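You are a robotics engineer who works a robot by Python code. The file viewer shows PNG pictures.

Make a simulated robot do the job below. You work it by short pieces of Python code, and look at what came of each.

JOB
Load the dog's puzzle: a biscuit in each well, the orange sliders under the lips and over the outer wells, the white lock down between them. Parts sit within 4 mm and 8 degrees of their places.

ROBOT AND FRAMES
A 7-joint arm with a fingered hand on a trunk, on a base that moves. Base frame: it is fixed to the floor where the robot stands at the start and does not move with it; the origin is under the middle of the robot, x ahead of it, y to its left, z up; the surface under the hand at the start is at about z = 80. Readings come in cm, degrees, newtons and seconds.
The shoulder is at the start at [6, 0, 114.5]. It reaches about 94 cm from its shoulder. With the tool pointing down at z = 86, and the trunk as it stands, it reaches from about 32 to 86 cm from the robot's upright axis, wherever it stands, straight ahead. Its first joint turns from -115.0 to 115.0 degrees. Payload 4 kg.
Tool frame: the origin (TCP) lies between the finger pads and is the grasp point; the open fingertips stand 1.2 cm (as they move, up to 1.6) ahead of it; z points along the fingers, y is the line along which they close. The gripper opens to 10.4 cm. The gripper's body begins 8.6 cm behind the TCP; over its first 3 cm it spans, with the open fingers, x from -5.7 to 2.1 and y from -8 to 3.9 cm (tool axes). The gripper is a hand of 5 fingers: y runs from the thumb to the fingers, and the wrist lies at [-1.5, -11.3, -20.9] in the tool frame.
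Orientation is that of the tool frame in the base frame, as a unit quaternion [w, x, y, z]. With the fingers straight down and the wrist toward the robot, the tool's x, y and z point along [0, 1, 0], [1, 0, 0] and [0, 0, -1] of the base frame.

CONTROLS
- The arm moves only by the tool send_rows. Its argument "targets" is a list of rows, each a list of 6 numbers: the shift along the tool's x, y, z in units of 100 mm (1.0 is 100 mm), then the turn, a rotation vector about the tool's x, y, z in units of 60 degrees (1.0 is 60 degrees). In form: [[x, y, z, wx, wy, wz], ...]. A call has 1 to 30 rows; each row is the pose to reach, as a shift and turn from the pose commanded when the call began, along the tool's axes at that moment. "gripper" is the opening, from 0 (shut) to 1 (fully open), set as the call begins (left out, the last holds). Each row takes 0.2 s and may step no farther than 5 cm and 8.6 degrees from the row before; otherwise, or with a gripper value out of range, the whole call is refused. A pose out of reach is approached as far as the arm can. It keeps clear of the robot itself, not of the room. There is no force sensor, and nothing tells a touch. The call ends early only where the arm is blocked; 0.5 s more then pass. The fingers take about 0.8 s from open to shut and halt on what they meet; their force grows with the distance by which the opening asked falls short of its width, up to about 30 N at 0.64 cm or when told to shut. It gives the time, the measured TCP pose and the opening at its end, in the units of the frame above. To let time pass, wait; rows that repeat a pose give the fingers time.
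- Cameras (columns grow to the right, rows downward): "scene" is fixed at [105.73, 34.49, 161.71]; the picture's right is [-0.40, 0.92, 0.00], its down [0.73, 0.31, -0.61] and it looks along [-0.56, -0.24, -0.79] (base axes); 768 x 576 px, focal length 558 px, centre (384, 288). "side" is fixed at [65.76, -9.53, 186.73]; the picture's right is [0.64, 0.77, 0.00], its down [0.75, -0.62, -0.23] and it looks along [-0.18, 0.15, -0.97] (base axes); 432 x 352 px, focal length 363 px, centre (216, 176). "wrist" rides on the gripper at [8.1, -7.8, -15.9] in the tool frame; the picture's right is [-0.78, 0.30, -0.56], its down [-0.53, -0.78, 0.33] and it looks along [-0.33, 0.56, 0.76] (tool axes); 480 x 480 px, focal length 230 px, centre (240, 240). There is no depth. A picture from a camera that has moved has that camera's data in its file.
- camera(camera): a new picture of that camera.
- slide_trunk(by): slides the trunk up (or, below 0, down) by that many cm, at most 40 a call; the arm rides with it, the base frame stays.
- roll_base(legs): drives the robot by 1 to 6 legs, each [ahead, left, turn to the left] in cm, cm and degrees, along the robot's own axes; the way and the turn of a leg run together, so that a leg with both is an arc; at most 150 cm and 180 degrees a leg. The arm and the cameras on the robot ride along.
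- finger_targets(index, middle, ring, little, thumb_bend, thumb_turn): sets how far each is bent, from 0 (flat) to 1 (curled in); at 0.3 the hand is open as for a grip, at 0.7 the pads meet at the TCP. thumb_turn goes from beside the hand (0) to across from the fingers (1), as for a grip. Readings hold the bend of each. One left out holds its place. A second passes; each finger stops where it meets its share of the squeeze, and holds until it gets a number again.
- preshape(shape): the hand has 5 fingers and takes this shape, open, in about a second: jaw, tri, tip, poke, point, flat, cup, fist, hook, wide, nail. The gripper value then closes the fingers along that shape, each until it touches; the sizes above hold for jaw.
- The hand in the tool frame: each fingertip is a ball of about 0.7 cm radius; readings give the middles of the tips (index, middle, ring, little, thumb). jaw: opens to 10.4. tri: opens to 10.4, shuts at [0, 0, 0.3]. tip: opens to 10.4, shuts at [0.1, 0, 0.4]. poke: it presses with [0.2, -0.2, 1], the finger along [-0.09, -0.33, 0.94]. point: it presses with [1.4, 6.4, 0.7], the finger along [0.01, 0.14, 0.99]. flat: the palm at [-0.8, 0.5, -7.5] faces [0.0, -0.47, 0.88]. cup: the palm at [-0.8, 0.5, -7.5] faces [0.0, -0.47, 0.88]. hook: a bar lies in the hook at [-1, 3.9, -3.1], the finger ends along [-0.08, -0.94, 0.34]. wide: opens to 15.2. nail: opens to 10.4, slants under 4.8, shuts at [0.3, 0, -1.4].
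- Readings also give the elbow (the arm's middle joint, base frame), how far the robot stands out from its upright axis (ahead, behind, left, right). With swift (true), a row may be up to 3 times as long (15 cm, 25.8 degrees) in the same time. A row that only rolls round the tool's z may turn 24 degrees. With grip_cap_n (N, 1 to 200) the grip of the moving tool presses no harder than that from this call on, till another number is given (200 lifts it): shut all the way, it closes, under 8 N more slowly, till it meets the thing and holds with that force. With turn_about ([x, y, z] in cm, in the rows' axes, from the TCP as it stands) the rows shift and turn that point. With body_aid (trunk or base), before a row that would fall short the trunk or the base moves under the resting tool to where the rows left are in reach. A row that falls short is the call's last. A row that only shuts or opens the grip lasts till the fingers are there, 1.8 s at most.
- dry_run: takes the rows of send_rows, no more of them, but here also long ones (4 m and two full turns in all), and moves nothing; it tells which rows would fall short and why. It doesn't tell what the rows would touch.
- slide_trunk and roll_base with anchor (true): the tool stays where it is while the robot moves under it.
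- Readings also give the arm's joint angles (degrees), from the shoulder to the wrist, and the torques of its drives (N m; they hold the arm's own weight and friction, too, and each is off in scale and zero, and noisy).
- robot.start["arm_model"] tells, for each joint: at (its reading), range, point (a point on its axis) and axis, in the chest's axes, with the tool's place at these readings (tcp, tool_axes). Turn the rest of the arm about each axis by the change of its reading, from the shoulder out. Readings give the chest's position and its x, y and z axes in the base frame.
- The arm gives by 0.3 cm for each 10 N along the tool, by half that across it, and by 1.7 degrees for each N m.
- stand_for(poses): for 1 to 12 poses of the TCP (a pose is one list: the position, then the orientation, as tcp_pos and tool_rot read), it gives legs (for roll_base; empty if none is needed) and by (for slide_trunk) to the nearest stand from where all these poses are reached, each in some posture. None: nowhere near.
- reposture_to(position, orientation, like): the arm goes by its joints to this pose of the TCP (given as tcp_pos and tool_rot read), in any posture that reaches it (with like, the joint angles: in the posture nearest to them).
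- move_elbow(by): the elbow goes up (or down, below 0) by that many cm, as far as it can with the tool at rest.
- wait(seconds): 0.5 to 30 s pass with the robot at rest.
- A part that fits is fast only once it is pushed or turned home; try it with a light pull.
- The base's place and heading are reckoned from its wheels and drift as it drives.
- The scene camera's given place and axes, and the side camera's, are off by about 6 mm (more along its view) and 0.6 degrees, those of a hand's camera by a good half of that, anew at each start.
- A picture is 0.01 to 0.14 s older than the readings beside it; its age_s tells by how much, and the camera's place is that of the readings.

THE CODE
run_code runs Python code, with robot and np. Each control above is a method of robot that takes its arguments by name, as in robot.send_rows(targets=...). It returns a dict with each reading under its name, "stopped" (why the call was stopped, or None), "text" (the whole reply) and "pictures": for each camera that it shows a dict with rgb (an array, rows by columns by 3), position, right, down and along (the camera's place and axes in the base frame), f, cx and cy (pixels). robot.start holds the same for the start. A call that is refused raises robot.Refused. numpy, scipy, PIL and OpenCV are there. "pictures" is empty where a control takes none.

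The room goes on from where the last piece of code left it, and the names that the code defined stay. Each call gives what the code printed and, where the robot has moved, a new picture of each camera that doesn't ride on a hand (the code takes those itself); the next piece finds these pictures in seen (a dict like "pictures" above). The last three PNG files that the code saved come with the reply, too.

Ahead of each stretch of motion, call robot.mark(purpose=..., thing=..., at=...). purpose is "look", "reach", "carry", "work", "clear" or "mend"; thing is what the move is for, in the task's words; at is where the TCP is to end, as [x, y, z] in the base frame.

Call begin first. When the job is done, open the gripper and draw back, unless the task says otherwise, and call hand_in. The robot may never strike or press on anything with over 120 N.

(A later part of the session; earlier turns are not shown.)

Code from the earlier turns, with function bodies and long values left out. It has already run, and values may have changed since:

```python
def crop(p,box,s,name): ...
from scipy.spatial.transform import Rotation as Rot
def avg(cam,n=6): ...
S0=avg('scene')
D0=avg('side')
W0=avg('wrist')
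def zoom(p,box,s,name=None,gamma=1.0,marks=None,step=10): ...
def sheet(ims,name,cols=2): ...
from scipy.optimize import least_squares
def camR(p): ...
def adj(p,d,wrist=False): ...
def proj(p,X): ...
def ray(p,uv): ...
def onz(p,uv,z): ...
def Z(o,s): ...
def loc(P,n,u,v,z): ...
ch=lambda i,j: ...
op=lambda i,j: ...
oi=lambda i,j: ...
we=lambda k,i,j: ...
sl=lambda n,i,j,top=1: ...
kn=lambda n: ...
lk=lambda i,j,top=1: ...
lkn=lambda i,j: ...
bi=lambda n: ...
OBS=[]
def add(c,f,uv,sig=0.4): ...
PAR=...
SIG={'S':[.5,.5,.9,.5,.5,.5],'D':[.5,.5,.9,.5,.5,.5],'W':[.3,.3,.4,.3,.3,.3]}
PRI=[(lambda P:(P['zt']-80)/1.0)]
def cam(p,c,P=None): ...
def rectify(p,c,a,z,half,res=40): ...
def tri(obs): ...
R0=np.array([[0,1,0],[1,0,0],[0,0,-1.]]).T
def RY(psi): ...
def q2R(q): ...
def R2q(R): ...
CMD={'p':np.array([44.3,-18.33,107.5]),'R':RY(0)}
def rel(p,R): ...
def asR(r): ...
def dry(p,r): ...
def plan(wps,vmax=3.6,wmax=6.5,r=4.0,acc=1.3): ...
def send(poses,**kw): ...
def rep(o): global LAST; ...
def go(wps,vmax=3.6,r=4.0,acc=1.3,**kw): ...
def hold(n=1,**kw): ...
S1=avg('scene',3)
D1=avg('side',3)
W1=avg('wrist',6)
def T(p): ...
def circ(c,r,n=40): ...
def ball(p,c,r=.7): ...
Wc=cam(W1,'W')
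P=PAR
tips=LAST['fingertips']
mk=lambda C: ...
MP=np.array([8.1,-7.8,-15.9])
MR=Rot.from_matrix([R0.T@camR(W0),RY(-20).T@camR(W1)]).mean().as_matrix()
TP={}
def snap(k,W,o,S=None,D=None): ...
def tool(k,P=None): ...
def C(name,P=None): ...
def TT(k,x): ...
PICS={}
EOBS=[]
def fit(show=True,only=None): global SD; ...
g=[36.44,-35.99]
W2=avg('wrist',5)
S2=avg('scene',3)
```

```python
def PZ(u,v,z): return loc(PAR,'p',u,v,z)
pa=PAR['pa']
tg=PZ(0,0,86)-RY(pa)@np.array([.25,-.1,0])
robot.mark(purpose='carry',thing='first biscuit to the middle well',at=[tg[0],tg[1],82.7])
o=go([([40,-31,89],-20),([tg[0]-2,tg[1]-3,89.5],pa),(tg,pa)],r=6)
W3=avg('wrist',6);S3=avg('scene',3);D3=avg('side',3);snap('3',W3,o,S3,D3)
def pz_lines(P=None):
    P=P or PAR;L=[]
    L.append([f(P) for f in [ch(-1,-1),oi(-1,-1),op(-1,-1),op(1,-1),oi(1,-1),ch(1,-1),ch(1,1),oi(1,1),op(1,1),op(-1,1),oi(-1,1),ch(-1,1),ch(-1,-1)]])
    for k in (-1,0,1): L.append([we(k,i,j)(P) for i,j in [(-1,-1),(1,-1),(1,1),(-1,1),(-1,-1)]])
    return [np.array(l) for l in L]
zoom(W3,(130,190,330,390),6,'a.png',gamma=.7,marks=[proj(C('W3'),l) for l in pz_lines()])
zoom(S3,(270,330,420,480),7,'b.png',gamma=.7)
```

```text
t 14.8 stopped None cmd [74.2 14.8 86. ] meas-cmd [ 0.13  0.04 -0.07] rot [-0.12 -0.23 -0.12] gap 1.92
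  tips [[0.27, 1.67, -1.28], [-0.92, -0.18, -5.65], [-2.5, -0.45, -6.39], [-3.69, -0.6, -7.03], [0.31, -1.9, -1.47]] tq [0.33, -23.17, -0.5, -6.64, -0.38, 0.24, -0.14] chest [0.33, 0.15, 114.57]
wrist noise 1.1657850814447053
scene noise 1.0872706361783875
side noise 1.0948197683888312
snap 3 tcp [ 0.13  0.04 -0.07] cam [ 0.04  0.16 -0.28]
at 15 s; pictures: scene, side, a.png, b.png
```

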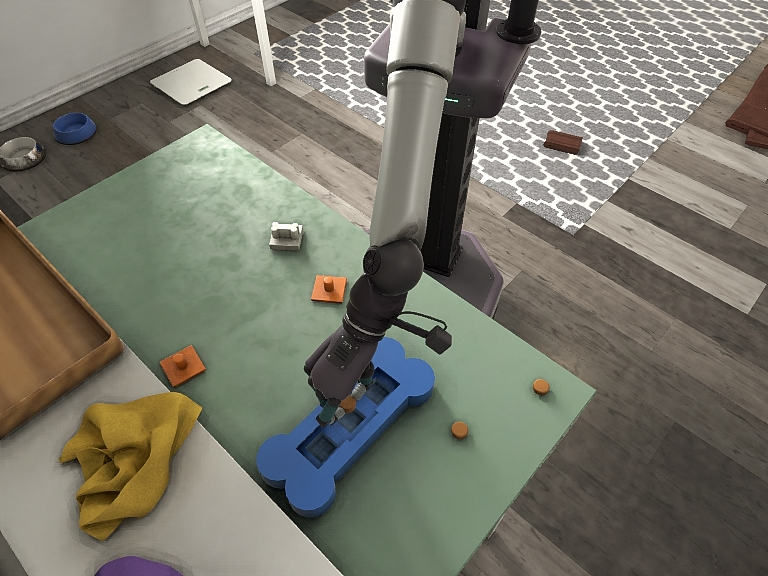

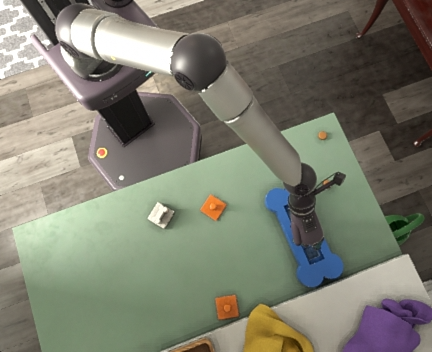

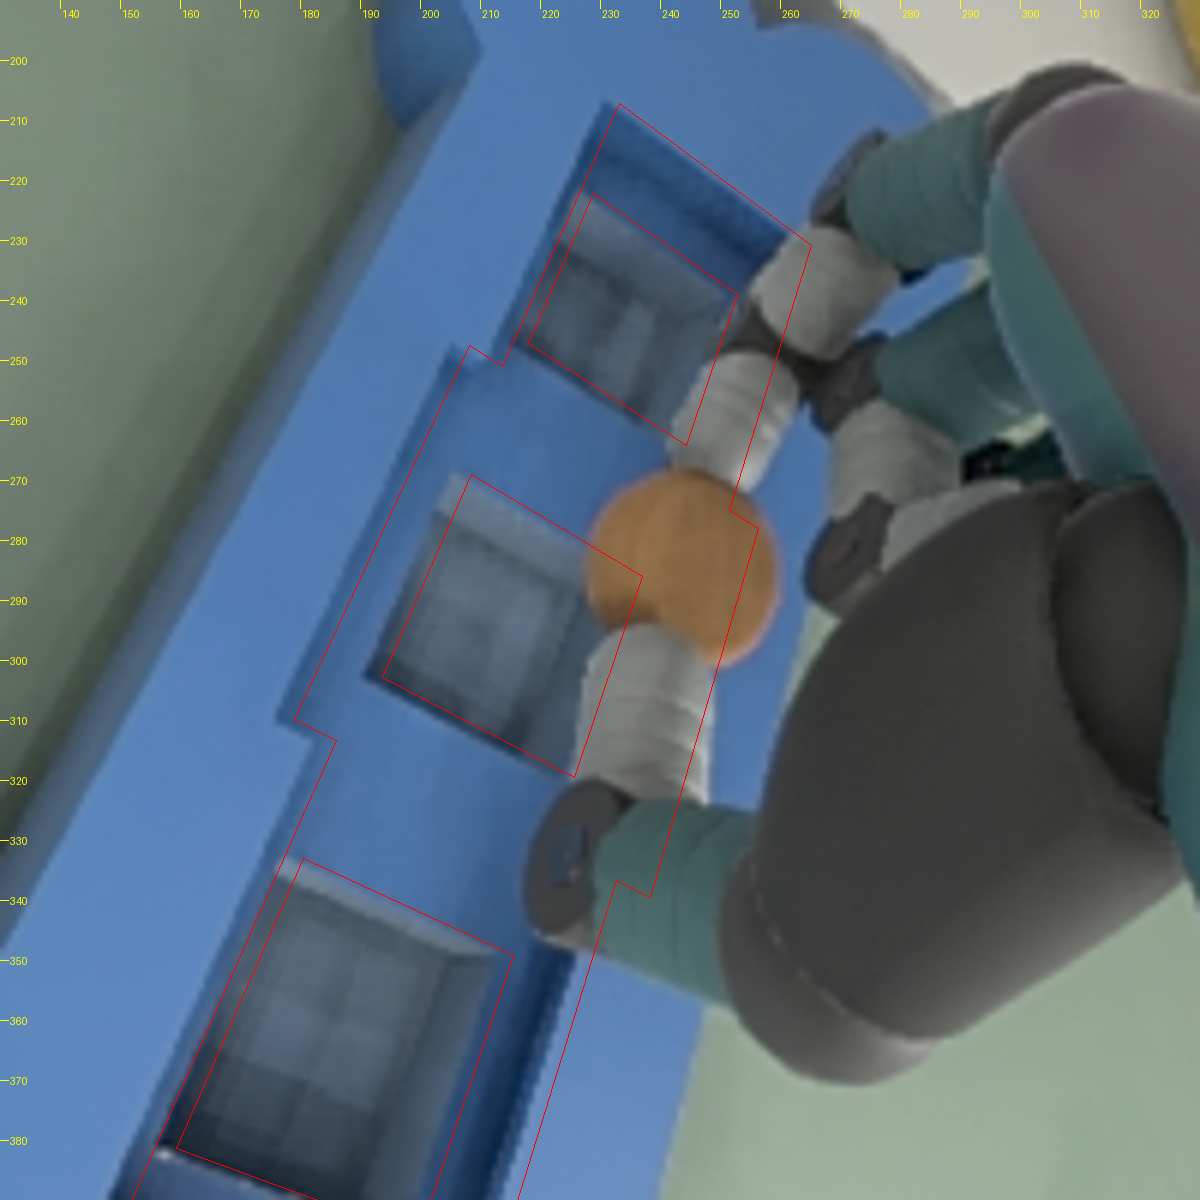

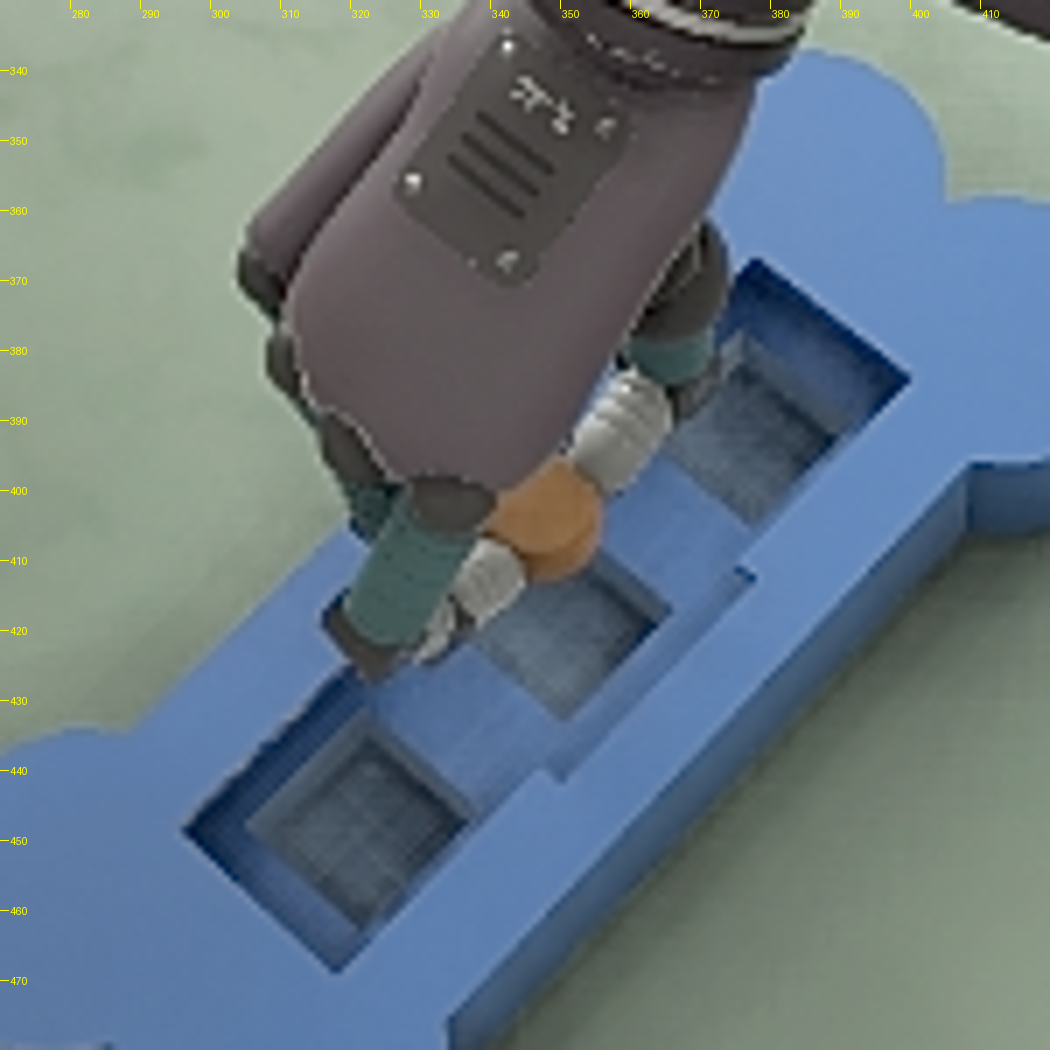

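```python
w=Z((130,190),6)
for f,uv in [(ch(1,1),(607,100)),(op(1,1),(453,343)),(op(-1,1),(275,718)),(oi(-1,1),(314,740)),(we(0,1,1),(452,473)),(we(0,-1,1),(361,677)),(we(1,1,1),(580,190)),(we(1,-1,1),(510,345)),(we(-1,1,1),(281,857)),(we(-1,1,-1),(495,955)),(we(-1,-1,1),(155,1150))]: add('W3',f,w(*uv),.5)
PAR.update(hx=.2,hy=-.1,hz=-1.5,wd=1.3)
hb=lambda P:TT('3',[P['hx'],P['hy'],P['hz']])(P)
add('W3',hb,(243.7,284.3),.5);add('S3',hb,(347.7,404.3),.5)
s=Z((290,355),10)
wb=lambda k,i,j:(lambda P:loc(P,'p',k*P['sp']+i*P['wh'],j*P['wh'],P['zt']+P['Hf']-P['wd']))
add('S0',wb(0,-1,-1),s(601,528));add('S0',wb(1,-1,-1),s(322,800));add('S0',wb(-1,-1,-1),s(860,270));add('W3',wb(-1,1,-1),w(445,955),.7)
fit()
print(tool('3')[0]-CMD['p'])
zoom(W3,(110,190,330,480),4,'a.png',gamma=.7,marks=[proj(C('W3'),l) for l in pz_lines()])
im=zoom(W3,(110,290,250,480),6,'b.png',gamma=.6)
```

```text
px=74.18±0.10  py=15.30±0.13  pa=-17.98±0.14  L=8.91±0.03  Wl=2.32±0.02  Lo=3.05±0.02  Wo=2.94±0.02  H=3.58±0.10  Hf=2.47±0.10  sp=6.03±0.02  wh=1.72±0.01  zt=80.11±0.14  Ax=51.94±0.09  Ay=0.30±0.11  Aa=17.29±0.37  Bx=75.97±0.10  By=-14.61±0.12  Ba=-30.50±0.43  su=2.84±0.02  sv=2.87±0.02  sh=0.49±0.08  kh=2.81±0.11  lx=43.92±0.09  ly=-13.09±0.11  la=20.09±0.43  lu=2.86±0.03  lv=2.89±0.03  lh=1.26±0.11  lH=3.47±0.09  bu=0.61±0.04  bv=1.92±0.03  bh=0.90±0.10  b1x=36.48±0.10  b1y=-35.95±0.13  b2x=68.51±0.14  b2y=30.98±0.15  b3x=56.33±0.17  b3y=40.59±0.17  S0_=0.01±0.25  S1_=-0.07±0.25  S2_=0.70±0.27  S3_=0.03±0.13  S4_=-0.06±0.14  S5_=-0.12±0.13  D0_=0.01±0.39  D1_=-0.26±0.44  D2_=-0.64±0.26  D3_=0.36±0.24  D4_=-0.24±0.20  D5_=0.09±0.13  W0_=0.10±0.08  W1_=-0.24±0.09  W2_=0.11±0.17  W3_=0.26±0.15  W4_=-0.31±0.17  W5_=-0.07±0.14  hx=0.22±0.11  hy=-0.16±0.09  hz=-1.34±0.18  wd=1.55±0.08
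rms 0.5342918500796434
[ 0.09625332  0.07220145 -0.16592138]
at 15 s; pictures: a.png, b.png
```

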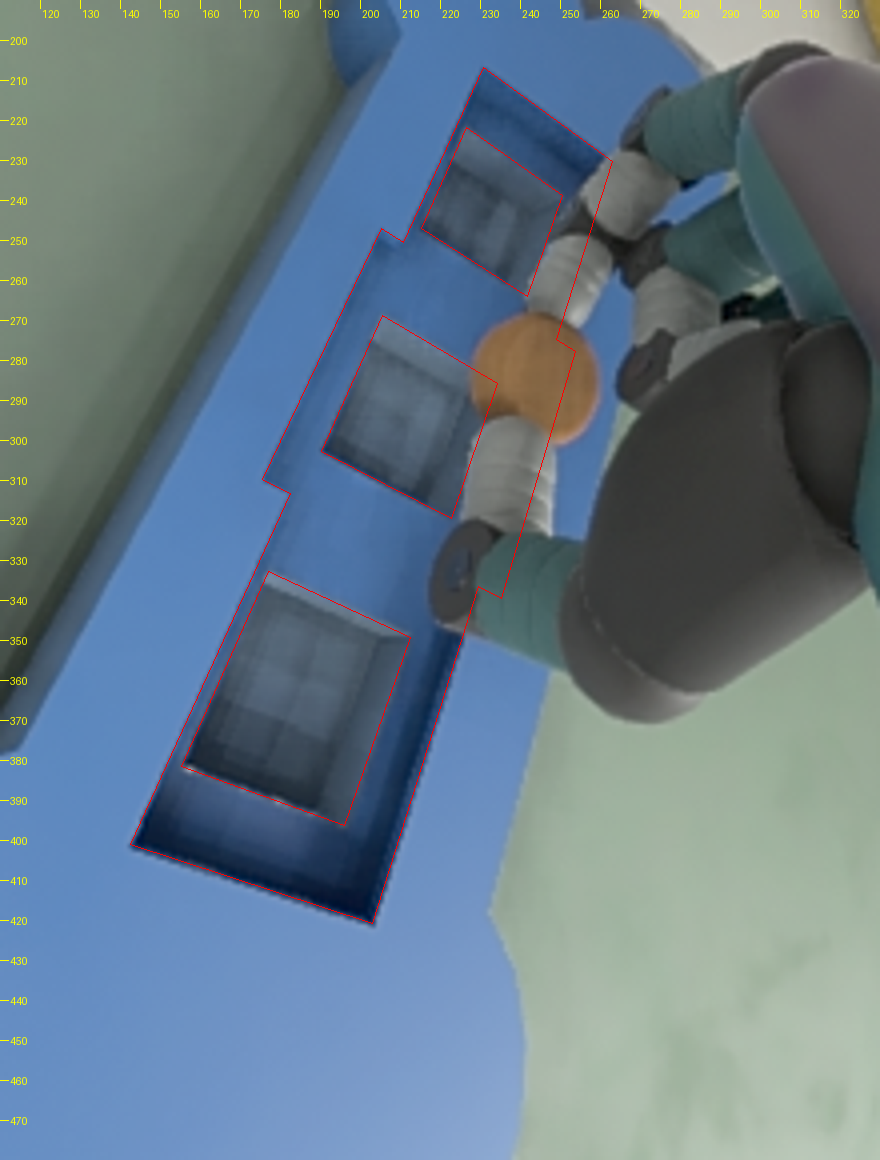

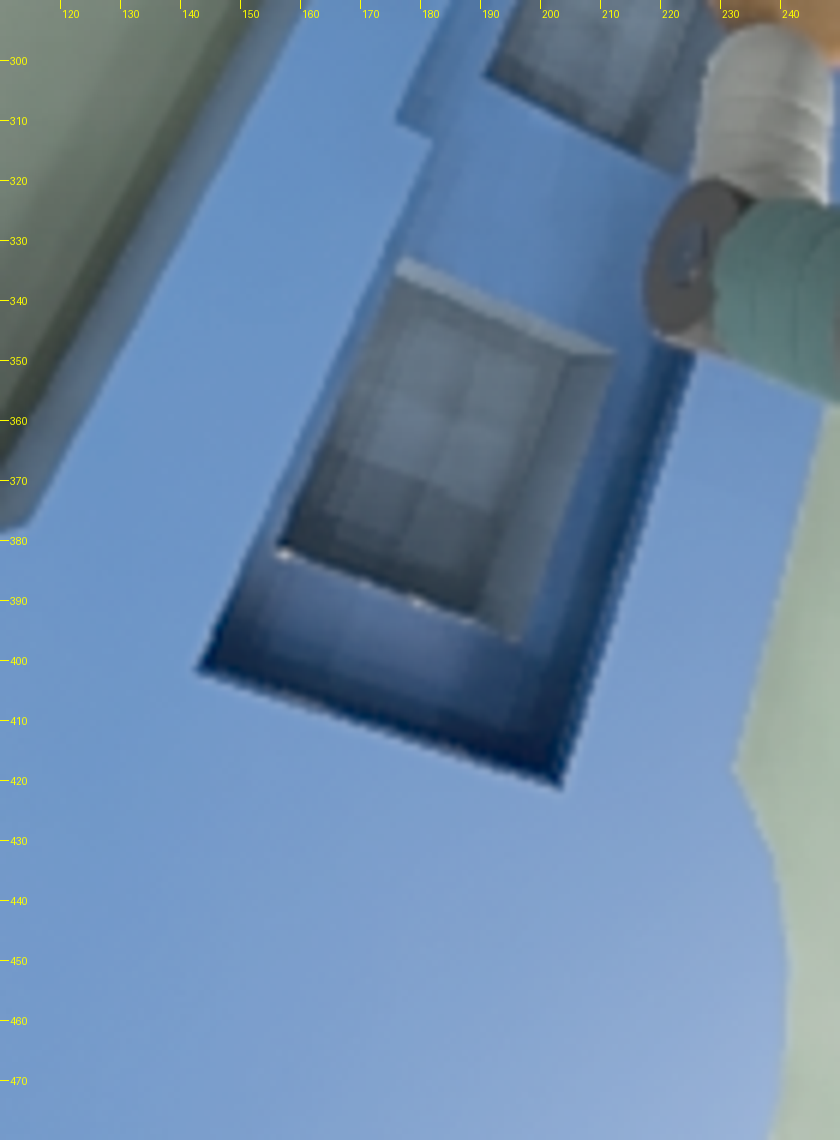

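```python
pa=PAR['pa']
tg=PZ(0,0,82.3)-RY(pa)@np.array([.22,-.16,0])-np.array([.08,.07,0])
robot.mark(purpose='carry',thing='first biscuit to the middle well',at=list(tg))
o=go([([tg[0],tg[1],84.5],pa),(tg,pa)],vmax=1.3,acc=.6,r=1)
W4=avg('wrist',4);S4=avg('scene',3);snap('4',W4,o,S4)
robot.mark(purpose='clear',thing='first biscuit',at=[tg[0],tg[1],87])
o=hold(1,gripper=.33)
W5=avg('wrist',4);S5=avg('scene',3)
sheet([zoom(W4,(180,220,300,340),5,gamma=.7,marks=[proj(C('W4'),l) for l in pz_lines()]),zoom(W5,(180,220,300,340),5,gamma=.7),zoom(S4,(310,375,385,450),8,gamma=.7),zoom(S5,(310,375,385,450),8,gamma=.7)],'a.png')
```

```text
t 16.1 stopped None cmd [74.18 14.97 82.3 ] meas-cmd [ 0.04  0.23 -0.06] rot [-0.32  0.05  0.16] gap 1.92
  tips [[0.27, 1.67, -1.28], [-0.92, -0.18, -5.65], [-2.5, -0.45, -6.39], [-3.69, -0.6, -7.03], [0.31, -1.9, -1.47]] tq [0.19, -22.62, -1.32, -6.93, -0.42, 0.33, -0.06] chest [0.34, 0.16, 114.55]
wrist noise 3.0389803331896617
scene noise 1.0863048519289258
snap 4 tcp [ 0.04  0.23 -0.06] cam [-0.06  0.05 -0.22]
t 17.6 stopped None cmd [74.18 14.97 82.3 ] meas-cmd [ 0.05  0.22 -0.04] rot [-0.35 -0.11  0.16] gap 3.41
  tips [[0.19, 2.32, -1.42], [-0.89, -0.28, -4.84], [-2.56, -0.68, -5.61], [-3.67, -0.9, -6.3], [0.06, -2.54, -1.48]] tq [0.13, -23.16, -0.95, -6.69, -0.31, 0.23, -0.11] chest [0.33, 0.16, 114.55]
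wrist noise 1.3638432557866007
scene noise 1.086753817470174
at 18 s; pictures: scene, side, a.png
```

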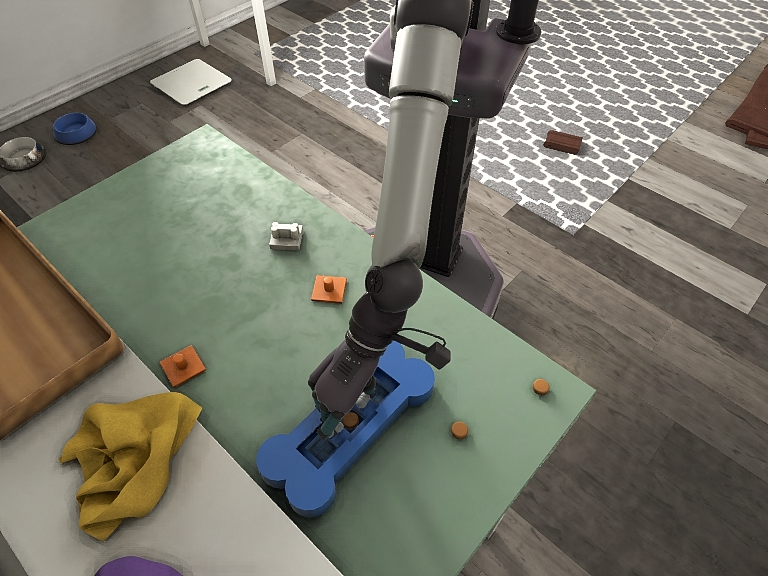

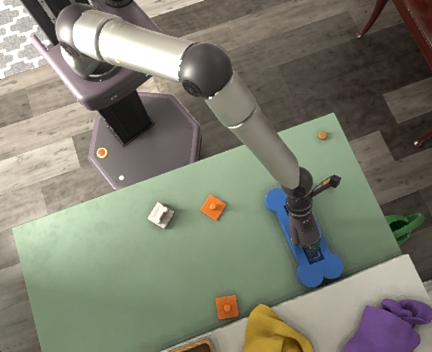

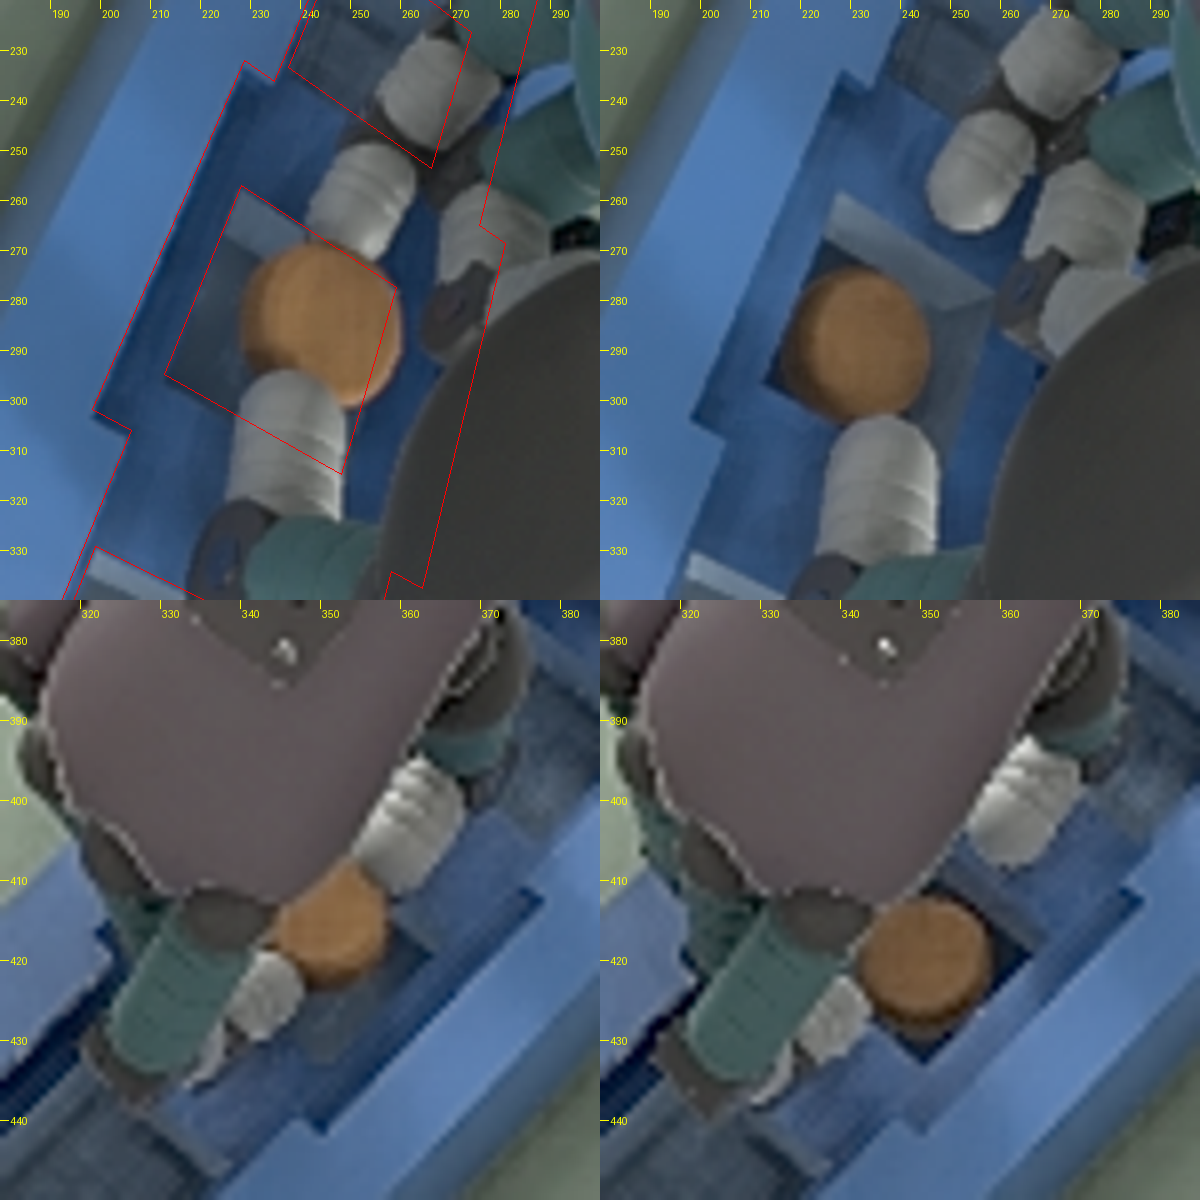

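```python
b2=np.array([PAR['b2x'],PAR['b2y'],0])-RY(pa)@np.array([.25,-.1,0])-np.array([.05,.1,0])
robot.mark(purpose='reach',thing='second biscuit',at=[b2[0],b2[1],79.45])
o=go([([CMD['p'][0],CMD['p'][1],87.5],pa),([b2[0],b2[1],87.5],pa),([b2[0],b2[1],82.5],pa)],r=3,gripper=.35)
W6=avg('wrist',6);S6=avg('scene',3);snap('6',W6,o,S6)
P=PAR
mk=lambda Cc,n:[proj(Cc,circ([P[n+'x'],P[n+'y'],P['zt']+h],1.17)) for h in (0,P['bh'])]
zoom(W6,(180,230,280,330),10,'a.png',gamma=.8,marks=mk(C('W6'),'b2'))
zoom(W6,(0,0,480,480),2,'b.png',step=50,marks=[proj(C('W6'),l) for l in pz_lines()])
```

```text
t 20.1 stopped None cmd [68.48 30.62 82.5 ] meas-cmd [ 0.17 -0.1  -0.05] rot [-0.32  0.05  0.16] gap 3.6
  tips [[0.33, 2.42, -1.34], [-0.89, -0.28, -4.84], [-2.56, -0.68, -5.61], [-3.66, -0.73, -6.21], [0.1, -2.6, -1.58]] tq [0.32, -22.92, -1.67, -7.08, -0.5, 0.17, -0.07] chest [0.31, 0.24, 114.4]
wrist noise 2.2407684755849
scene noise 1.0885372699106672
snap 6 tcp [ 0.17 -0.1  -0.05] cam [-0.1   0.08 -0.3 ]
at 20 s; pictures: scene, side, a.png, b.png
```

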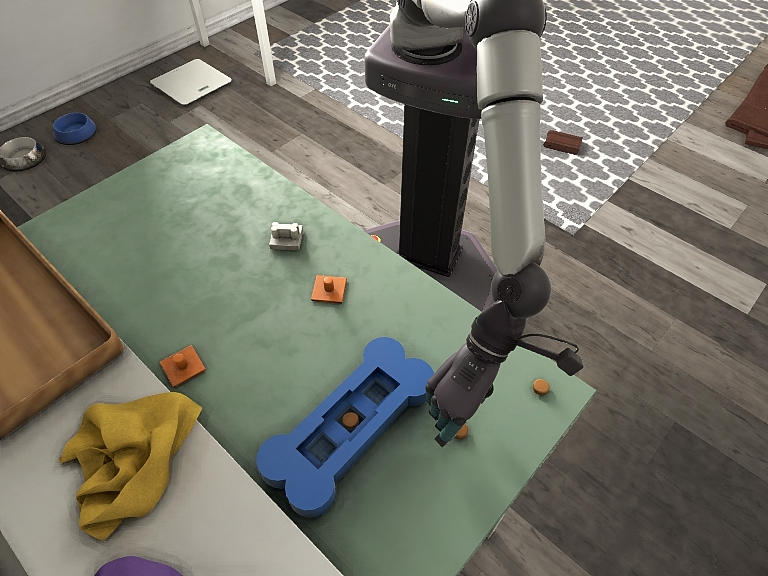

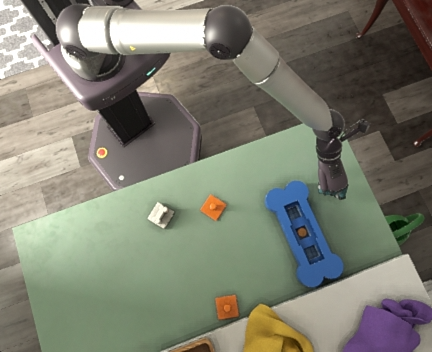

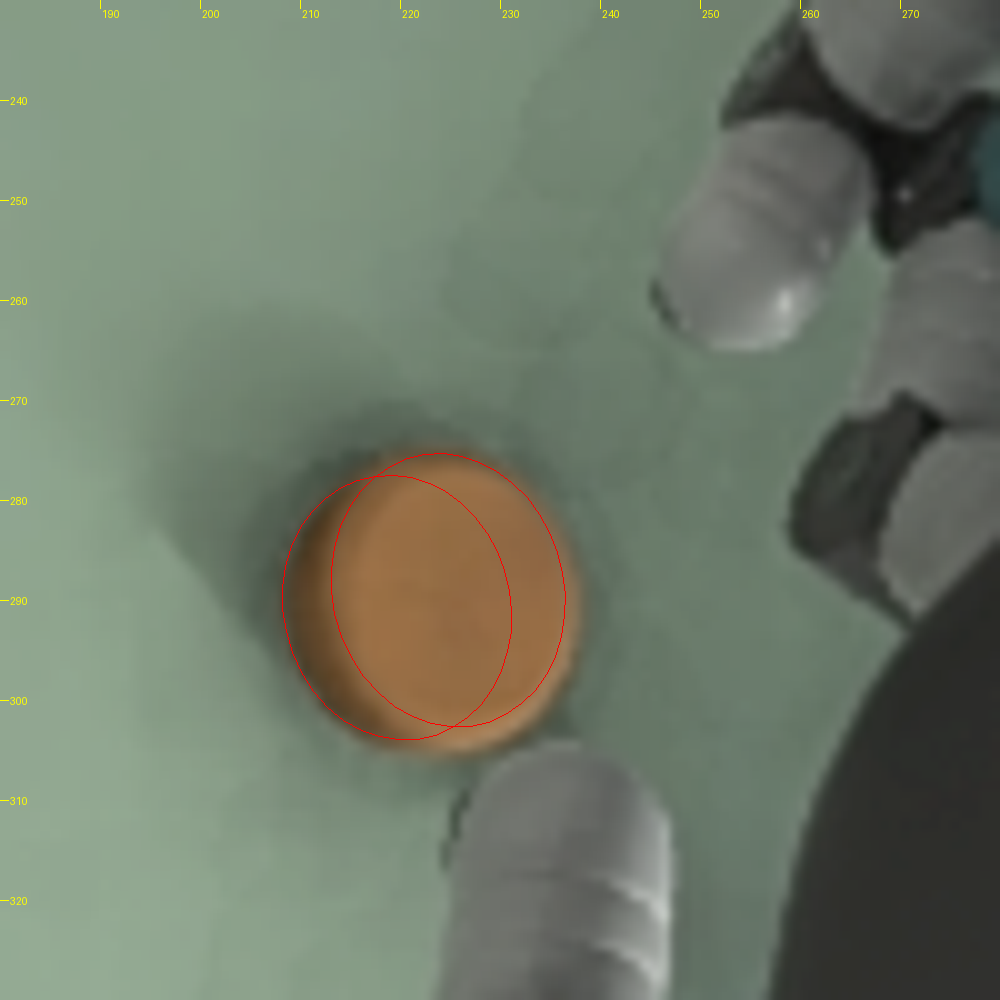

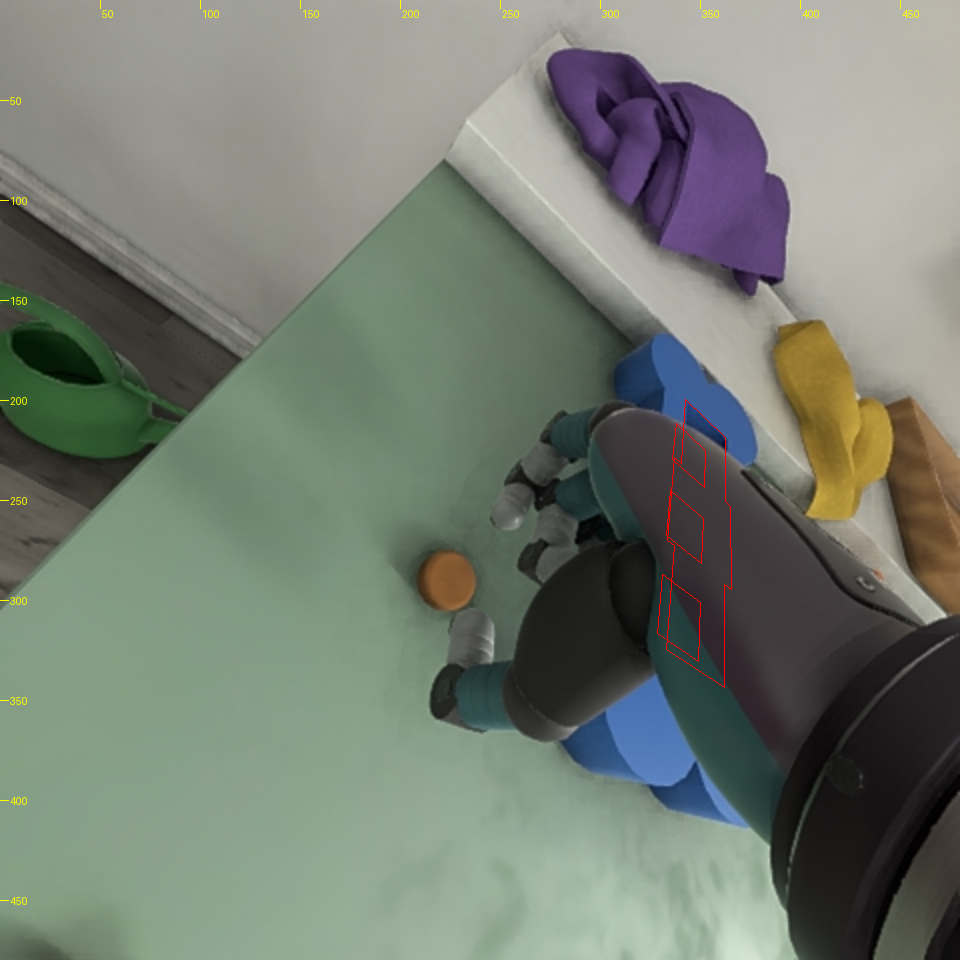

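```python
add('W6',bi('b2'),(225.7,290.0),.5)
fit(False)
off=tool('6')[0]-CMD['p'];print(off,PAR['b2x'],PAR['b2y'],PAR['zt'])
g=np.array([PAR['b2x'],PAR['b2y'],79.45])-RY(pa)@np.array([.25,-.1,0])-off*[1,1,0]
print(g)
robot.mark(purpose='reach',thing='second biscuit',at=list(g))
o=go([([g[0],g[1],81.3],pa),(g,pa)],vmax=1.4,acc=.7,r=1)
o=hold(1,gripper=0,grip_cap_n=5)
assert 1.7<o['finger_gap']<2.6
tg=PZ(PAR['sp'],0,83.5)-RY(pa)@np.array([.22,-.16,0])-np.array([.05,.1,0])
robot.mark(purpose='carry',thing='second biscuit to the far well',at=list(tg))
def lift_plan(wps,n=3,**kw):
    p0=CMD['p'].copy();rows=[(p0+[0,0,.8*i],CMD['R']) for i in range(1,n+1)]
    CMD['p']=rows[-1][0];rows+=plan(wps,**kw);CMD['p']=p0;return rows
o=send(lift_plan([([g[0],g[1],87.5],pa),([tg[0],tg[1],87.5],pa),(tg,pa)],r=3,acc=1.0))
W7=avg('wrist',5);S7=avg('scene',3);snap('7',W7,o,S7)
sheet([zoom(W7,(180,220,300,340),6,gamma=.7,marks=[proj(C('W7'),l) for l in pz_lines()]),zoom(S7,(280,400,360,480),9,gamma=.7)],'a.png')
```

```text
[ 0.06060894  0.01032993 -0.17684978] 68.45150407676412 30.95021037878794 80.12295448546776
[68.40885326 30.67122173 79.45      ]
t 21.2 stopped None cmd [68.41 30.67 79.45] meas-cmd [0.19 0.04 0.1 ] rot [-0.32  0.05  0.16] gap 3.6
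  tips [[0.33, 2.42, -1.34], [-0.89, -0.28, -4.84], [-2.56, -0.68, -5.61], [-3.66, -0.73, -6.21], [0.1, -2.6, -1.58]] tq [0.22, -23.03, -1.74, -6.78, -0.55, 0.1, -0.05] chest [0.32, 0.24, 114.4]
t 22.4 stopped None cmd [68.41 30.67 79.45] meas-cmd [0.2  0.02 0.11] rot [-0.35 -0.11  0.16] gap 2.08
  tips [[0.27, 1.68, -1.37], [-0.88, -0.38, -5.02], [-2.4, -0.71, -5.86], [-3.63, -0.78, -6.38], [0.21, -1.93, -1.53]] tq [-0.02, -23.15, -1.35, -6.53, -0.48, 0.04, -0.12] chest [0.31, 0.24, 114.4]
t 26.1 stopped None cmd [79.91 13.07 83.5 ] meas-cmd [ 0.04 -0.02  0.07] rot [-0.04  0.25  0.16] gap 1.95
  tips [[0.35, 1.67, -1.31], [-0.8, -0.32, -5.64], [-2.52, -0.53, -6.43], [-3.6, -0.6, -6.93], [0.21, -1.93, -1.53]] tq [0.59, -24.14, -0.22, -7.35, -0.49, 0.49, -0.07] chest [0.32, 0.1, 114.5]
wrist noise 2.541053864581748
scene noise 1.0883936776654817
snap 7 tcp [ 0.04 -0.02  0.07] cam [-0.18  0.1   0.05]
at 26 s; pictures: scene, side, a.png
```

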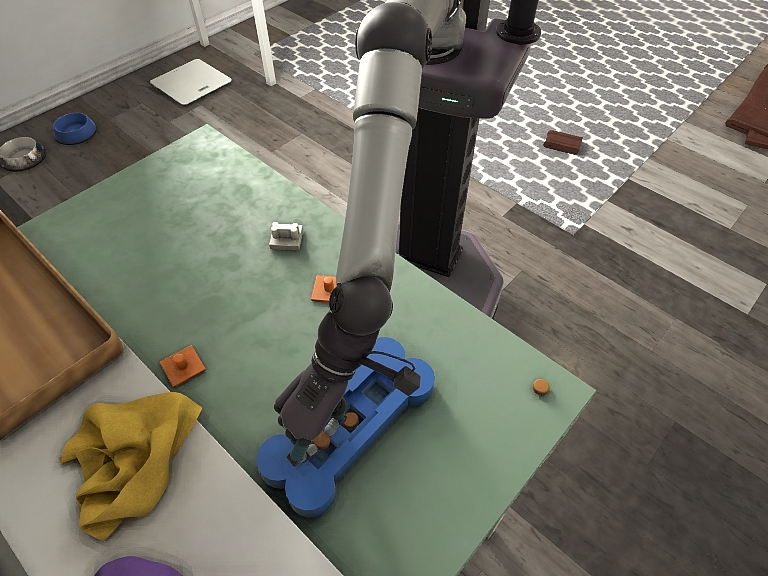

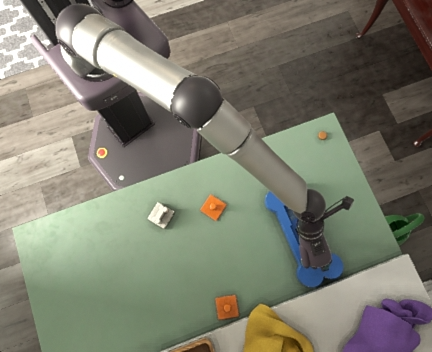

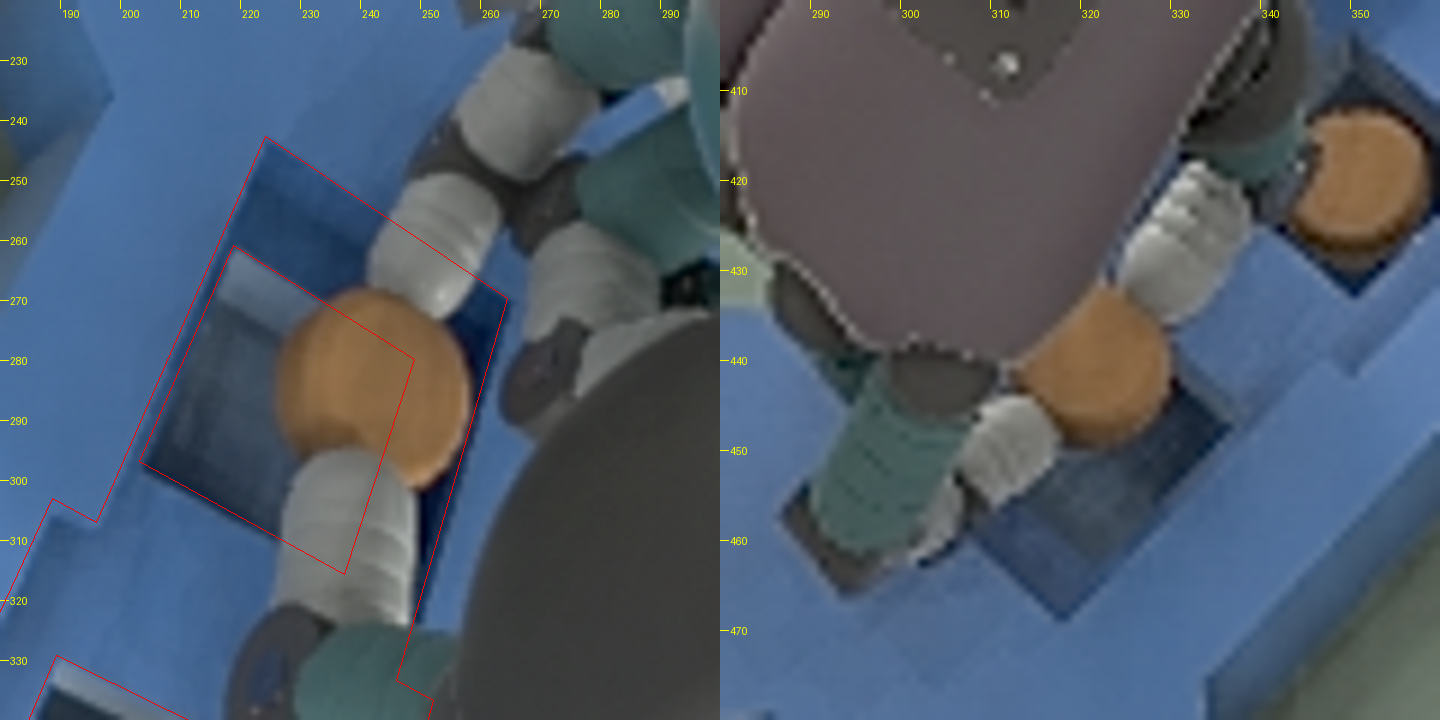

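```python
def inP(X):
    a=np.radians(PAR['pa']);d=np.array(X)[:2]-[PAR['px'],PAR['py']]
    return np.array([d@[np.cos(a),np.sin(a)],d@[-np.sin(a),np.cos(a)],X[2]])
w=Z((180,220),6)
for f,uv in [(ch(1,1),(266,139)),(oi(1,1),(98,531)),(op(1,1),(50,512)),(we(1,1,1),(232,250)),(we(1,-1,1),(141,470))]: add('W7',f,w(*uv),.6)
w=Z((180,220),5)
for f,uv in [(op(1,1),(240,68)),(op(-1,1),(90,418)),(oi(-1,1),(128,438)),(we(0,1,1),(238,190)),(we(0,-1,1),(163,381))]: add('W4',f,w(*uv),.6)
fit(False)
X=tri([(C('W7'),(242.2,284.6)),(C('S7'),(321.3,440.6))]);e=inP(X)-[PAR['sp'],0,0];print(e,tool('7')[0]-CMD['p'],tool('4')[0])
if np.abs(e[:2]).max()<.25:
    robot.mark(purpose='clear',thing='second biscuit',at=list(CMD['p']))
    o=hold(1,gripper=.33)
    W8=avg('wrist',3);S8=avg('scene',3)
    sheet([zoom(W8,(180,220,300,340),6,gamma=.7),zoom(S8,(280,400,360,480),9,gamma=.7)],'a.png')
```

```text
[-9.97559382e-02  7.96387048e-02  8.48900122e+01] [-0.01563458  0.05246489  0.03182199] [74.18783897 15.08407466 82.19254042]
t 27.5 stopped None cmd [79.91 13.07 83.5 ] meas-cmd [ 0.02 -0.15  0.06] rot [-0.04  0.25 -0.  ] gap 3.44
  tips [[0.17, 2.4, -1.28], [-0.85, -0.34, -4.7], [-2.52, -0.82, -5.59], [-3.6, -0.78, -6.12], [0.06, -2.56, -1.5]] tq [0.06, -24.59, 0.12, -7.43, -0.41, 0.44, -0.1] chest [0.32, 0.1, 114.5]
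wrist noise 2.452018162989125
scene noise 1.0884817883796758
at 28 s; pictures: scene, side, a.png
```

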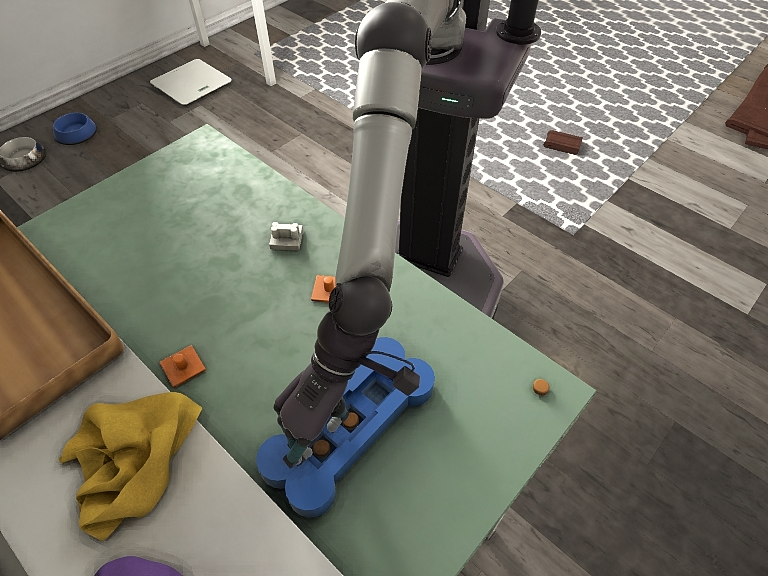

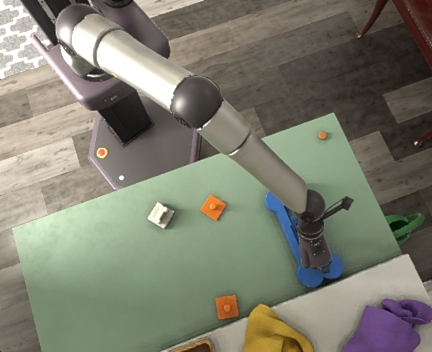

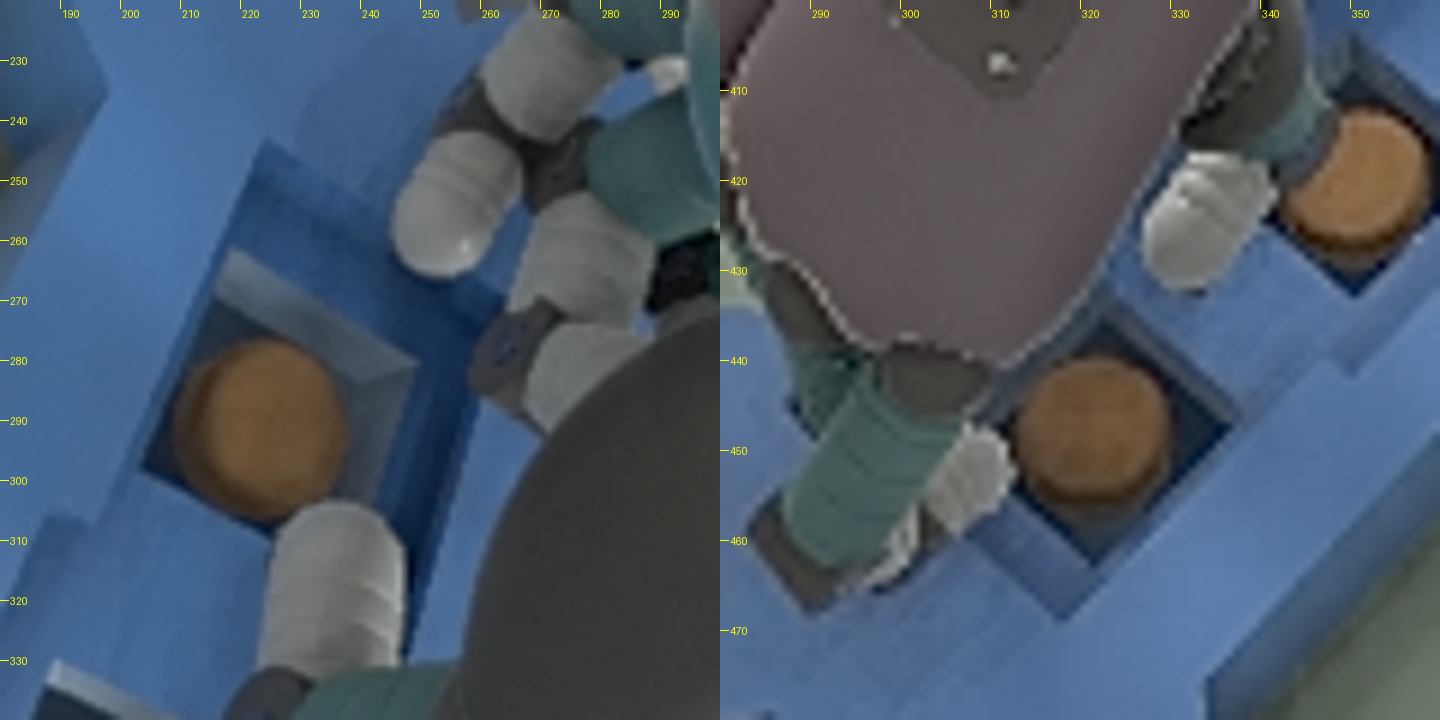

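```python
pa=PAR['pa'];q3=-5
b3=np.array([PAR['b3x'],PAR['b3y'],0])-RY(q3)@np.array([.25,-.1,0])-np.array([.05,.05,0])
robot.mark(purpose='reach',thing='third biscuit',at=[b3[0],b3[1],79.45])
o=go([([CMD['p'][0],CMD['p'][1],87.5],pa),([b3[0],b3[1],87.5],q3),([b3[0],b3[1],82.5],q3)],r=3,gripper=.35)
W9=avg('wrist',5);S9=avg('scene',2);snap('9',W9,o,S9)
P=PAR
mk=lambda Cc,n:[proj(Cc,circ([P[n+'x'],P[n+'y'],P['zt']+h],1.22)) for h in (0,P['bh'])]
zoom(W9,(180,230,280,330),10,'a.png',gamma=.8,marks=mk(C('W9'),'b3'))
print(proj(C('W9'),bi('b3')(PAR)))
```

```text
t 30.9 stopped None cmd [56.28 40.23 82.5 ] meas-cmd [-0.08  0.08  0.22] rot [0.01 0.16 0.06] gap 3.6
  tips [[0.2, 2.6, -1.27], [-0.85, -0.34, -4.7], [-2.52, -0.82, -5.59], [-3.6, -0.78, -6.12], [0.21, -2.62, -1.46]] tq [-0.3, -21.33, -1.76, -6.19, -0.46, -0.04, -0.08] chest [0.2, 0.24, 114.44]
wrist noise 3.497089811925798
scene noise 1.0886405160181774
snap 9 tcp [-0.08  0.08  0.22] cam [-0.19  0.25 -0.09]
[226.65830606 288.17251314]
at 31 s; pictures: scene, side, a.png
```

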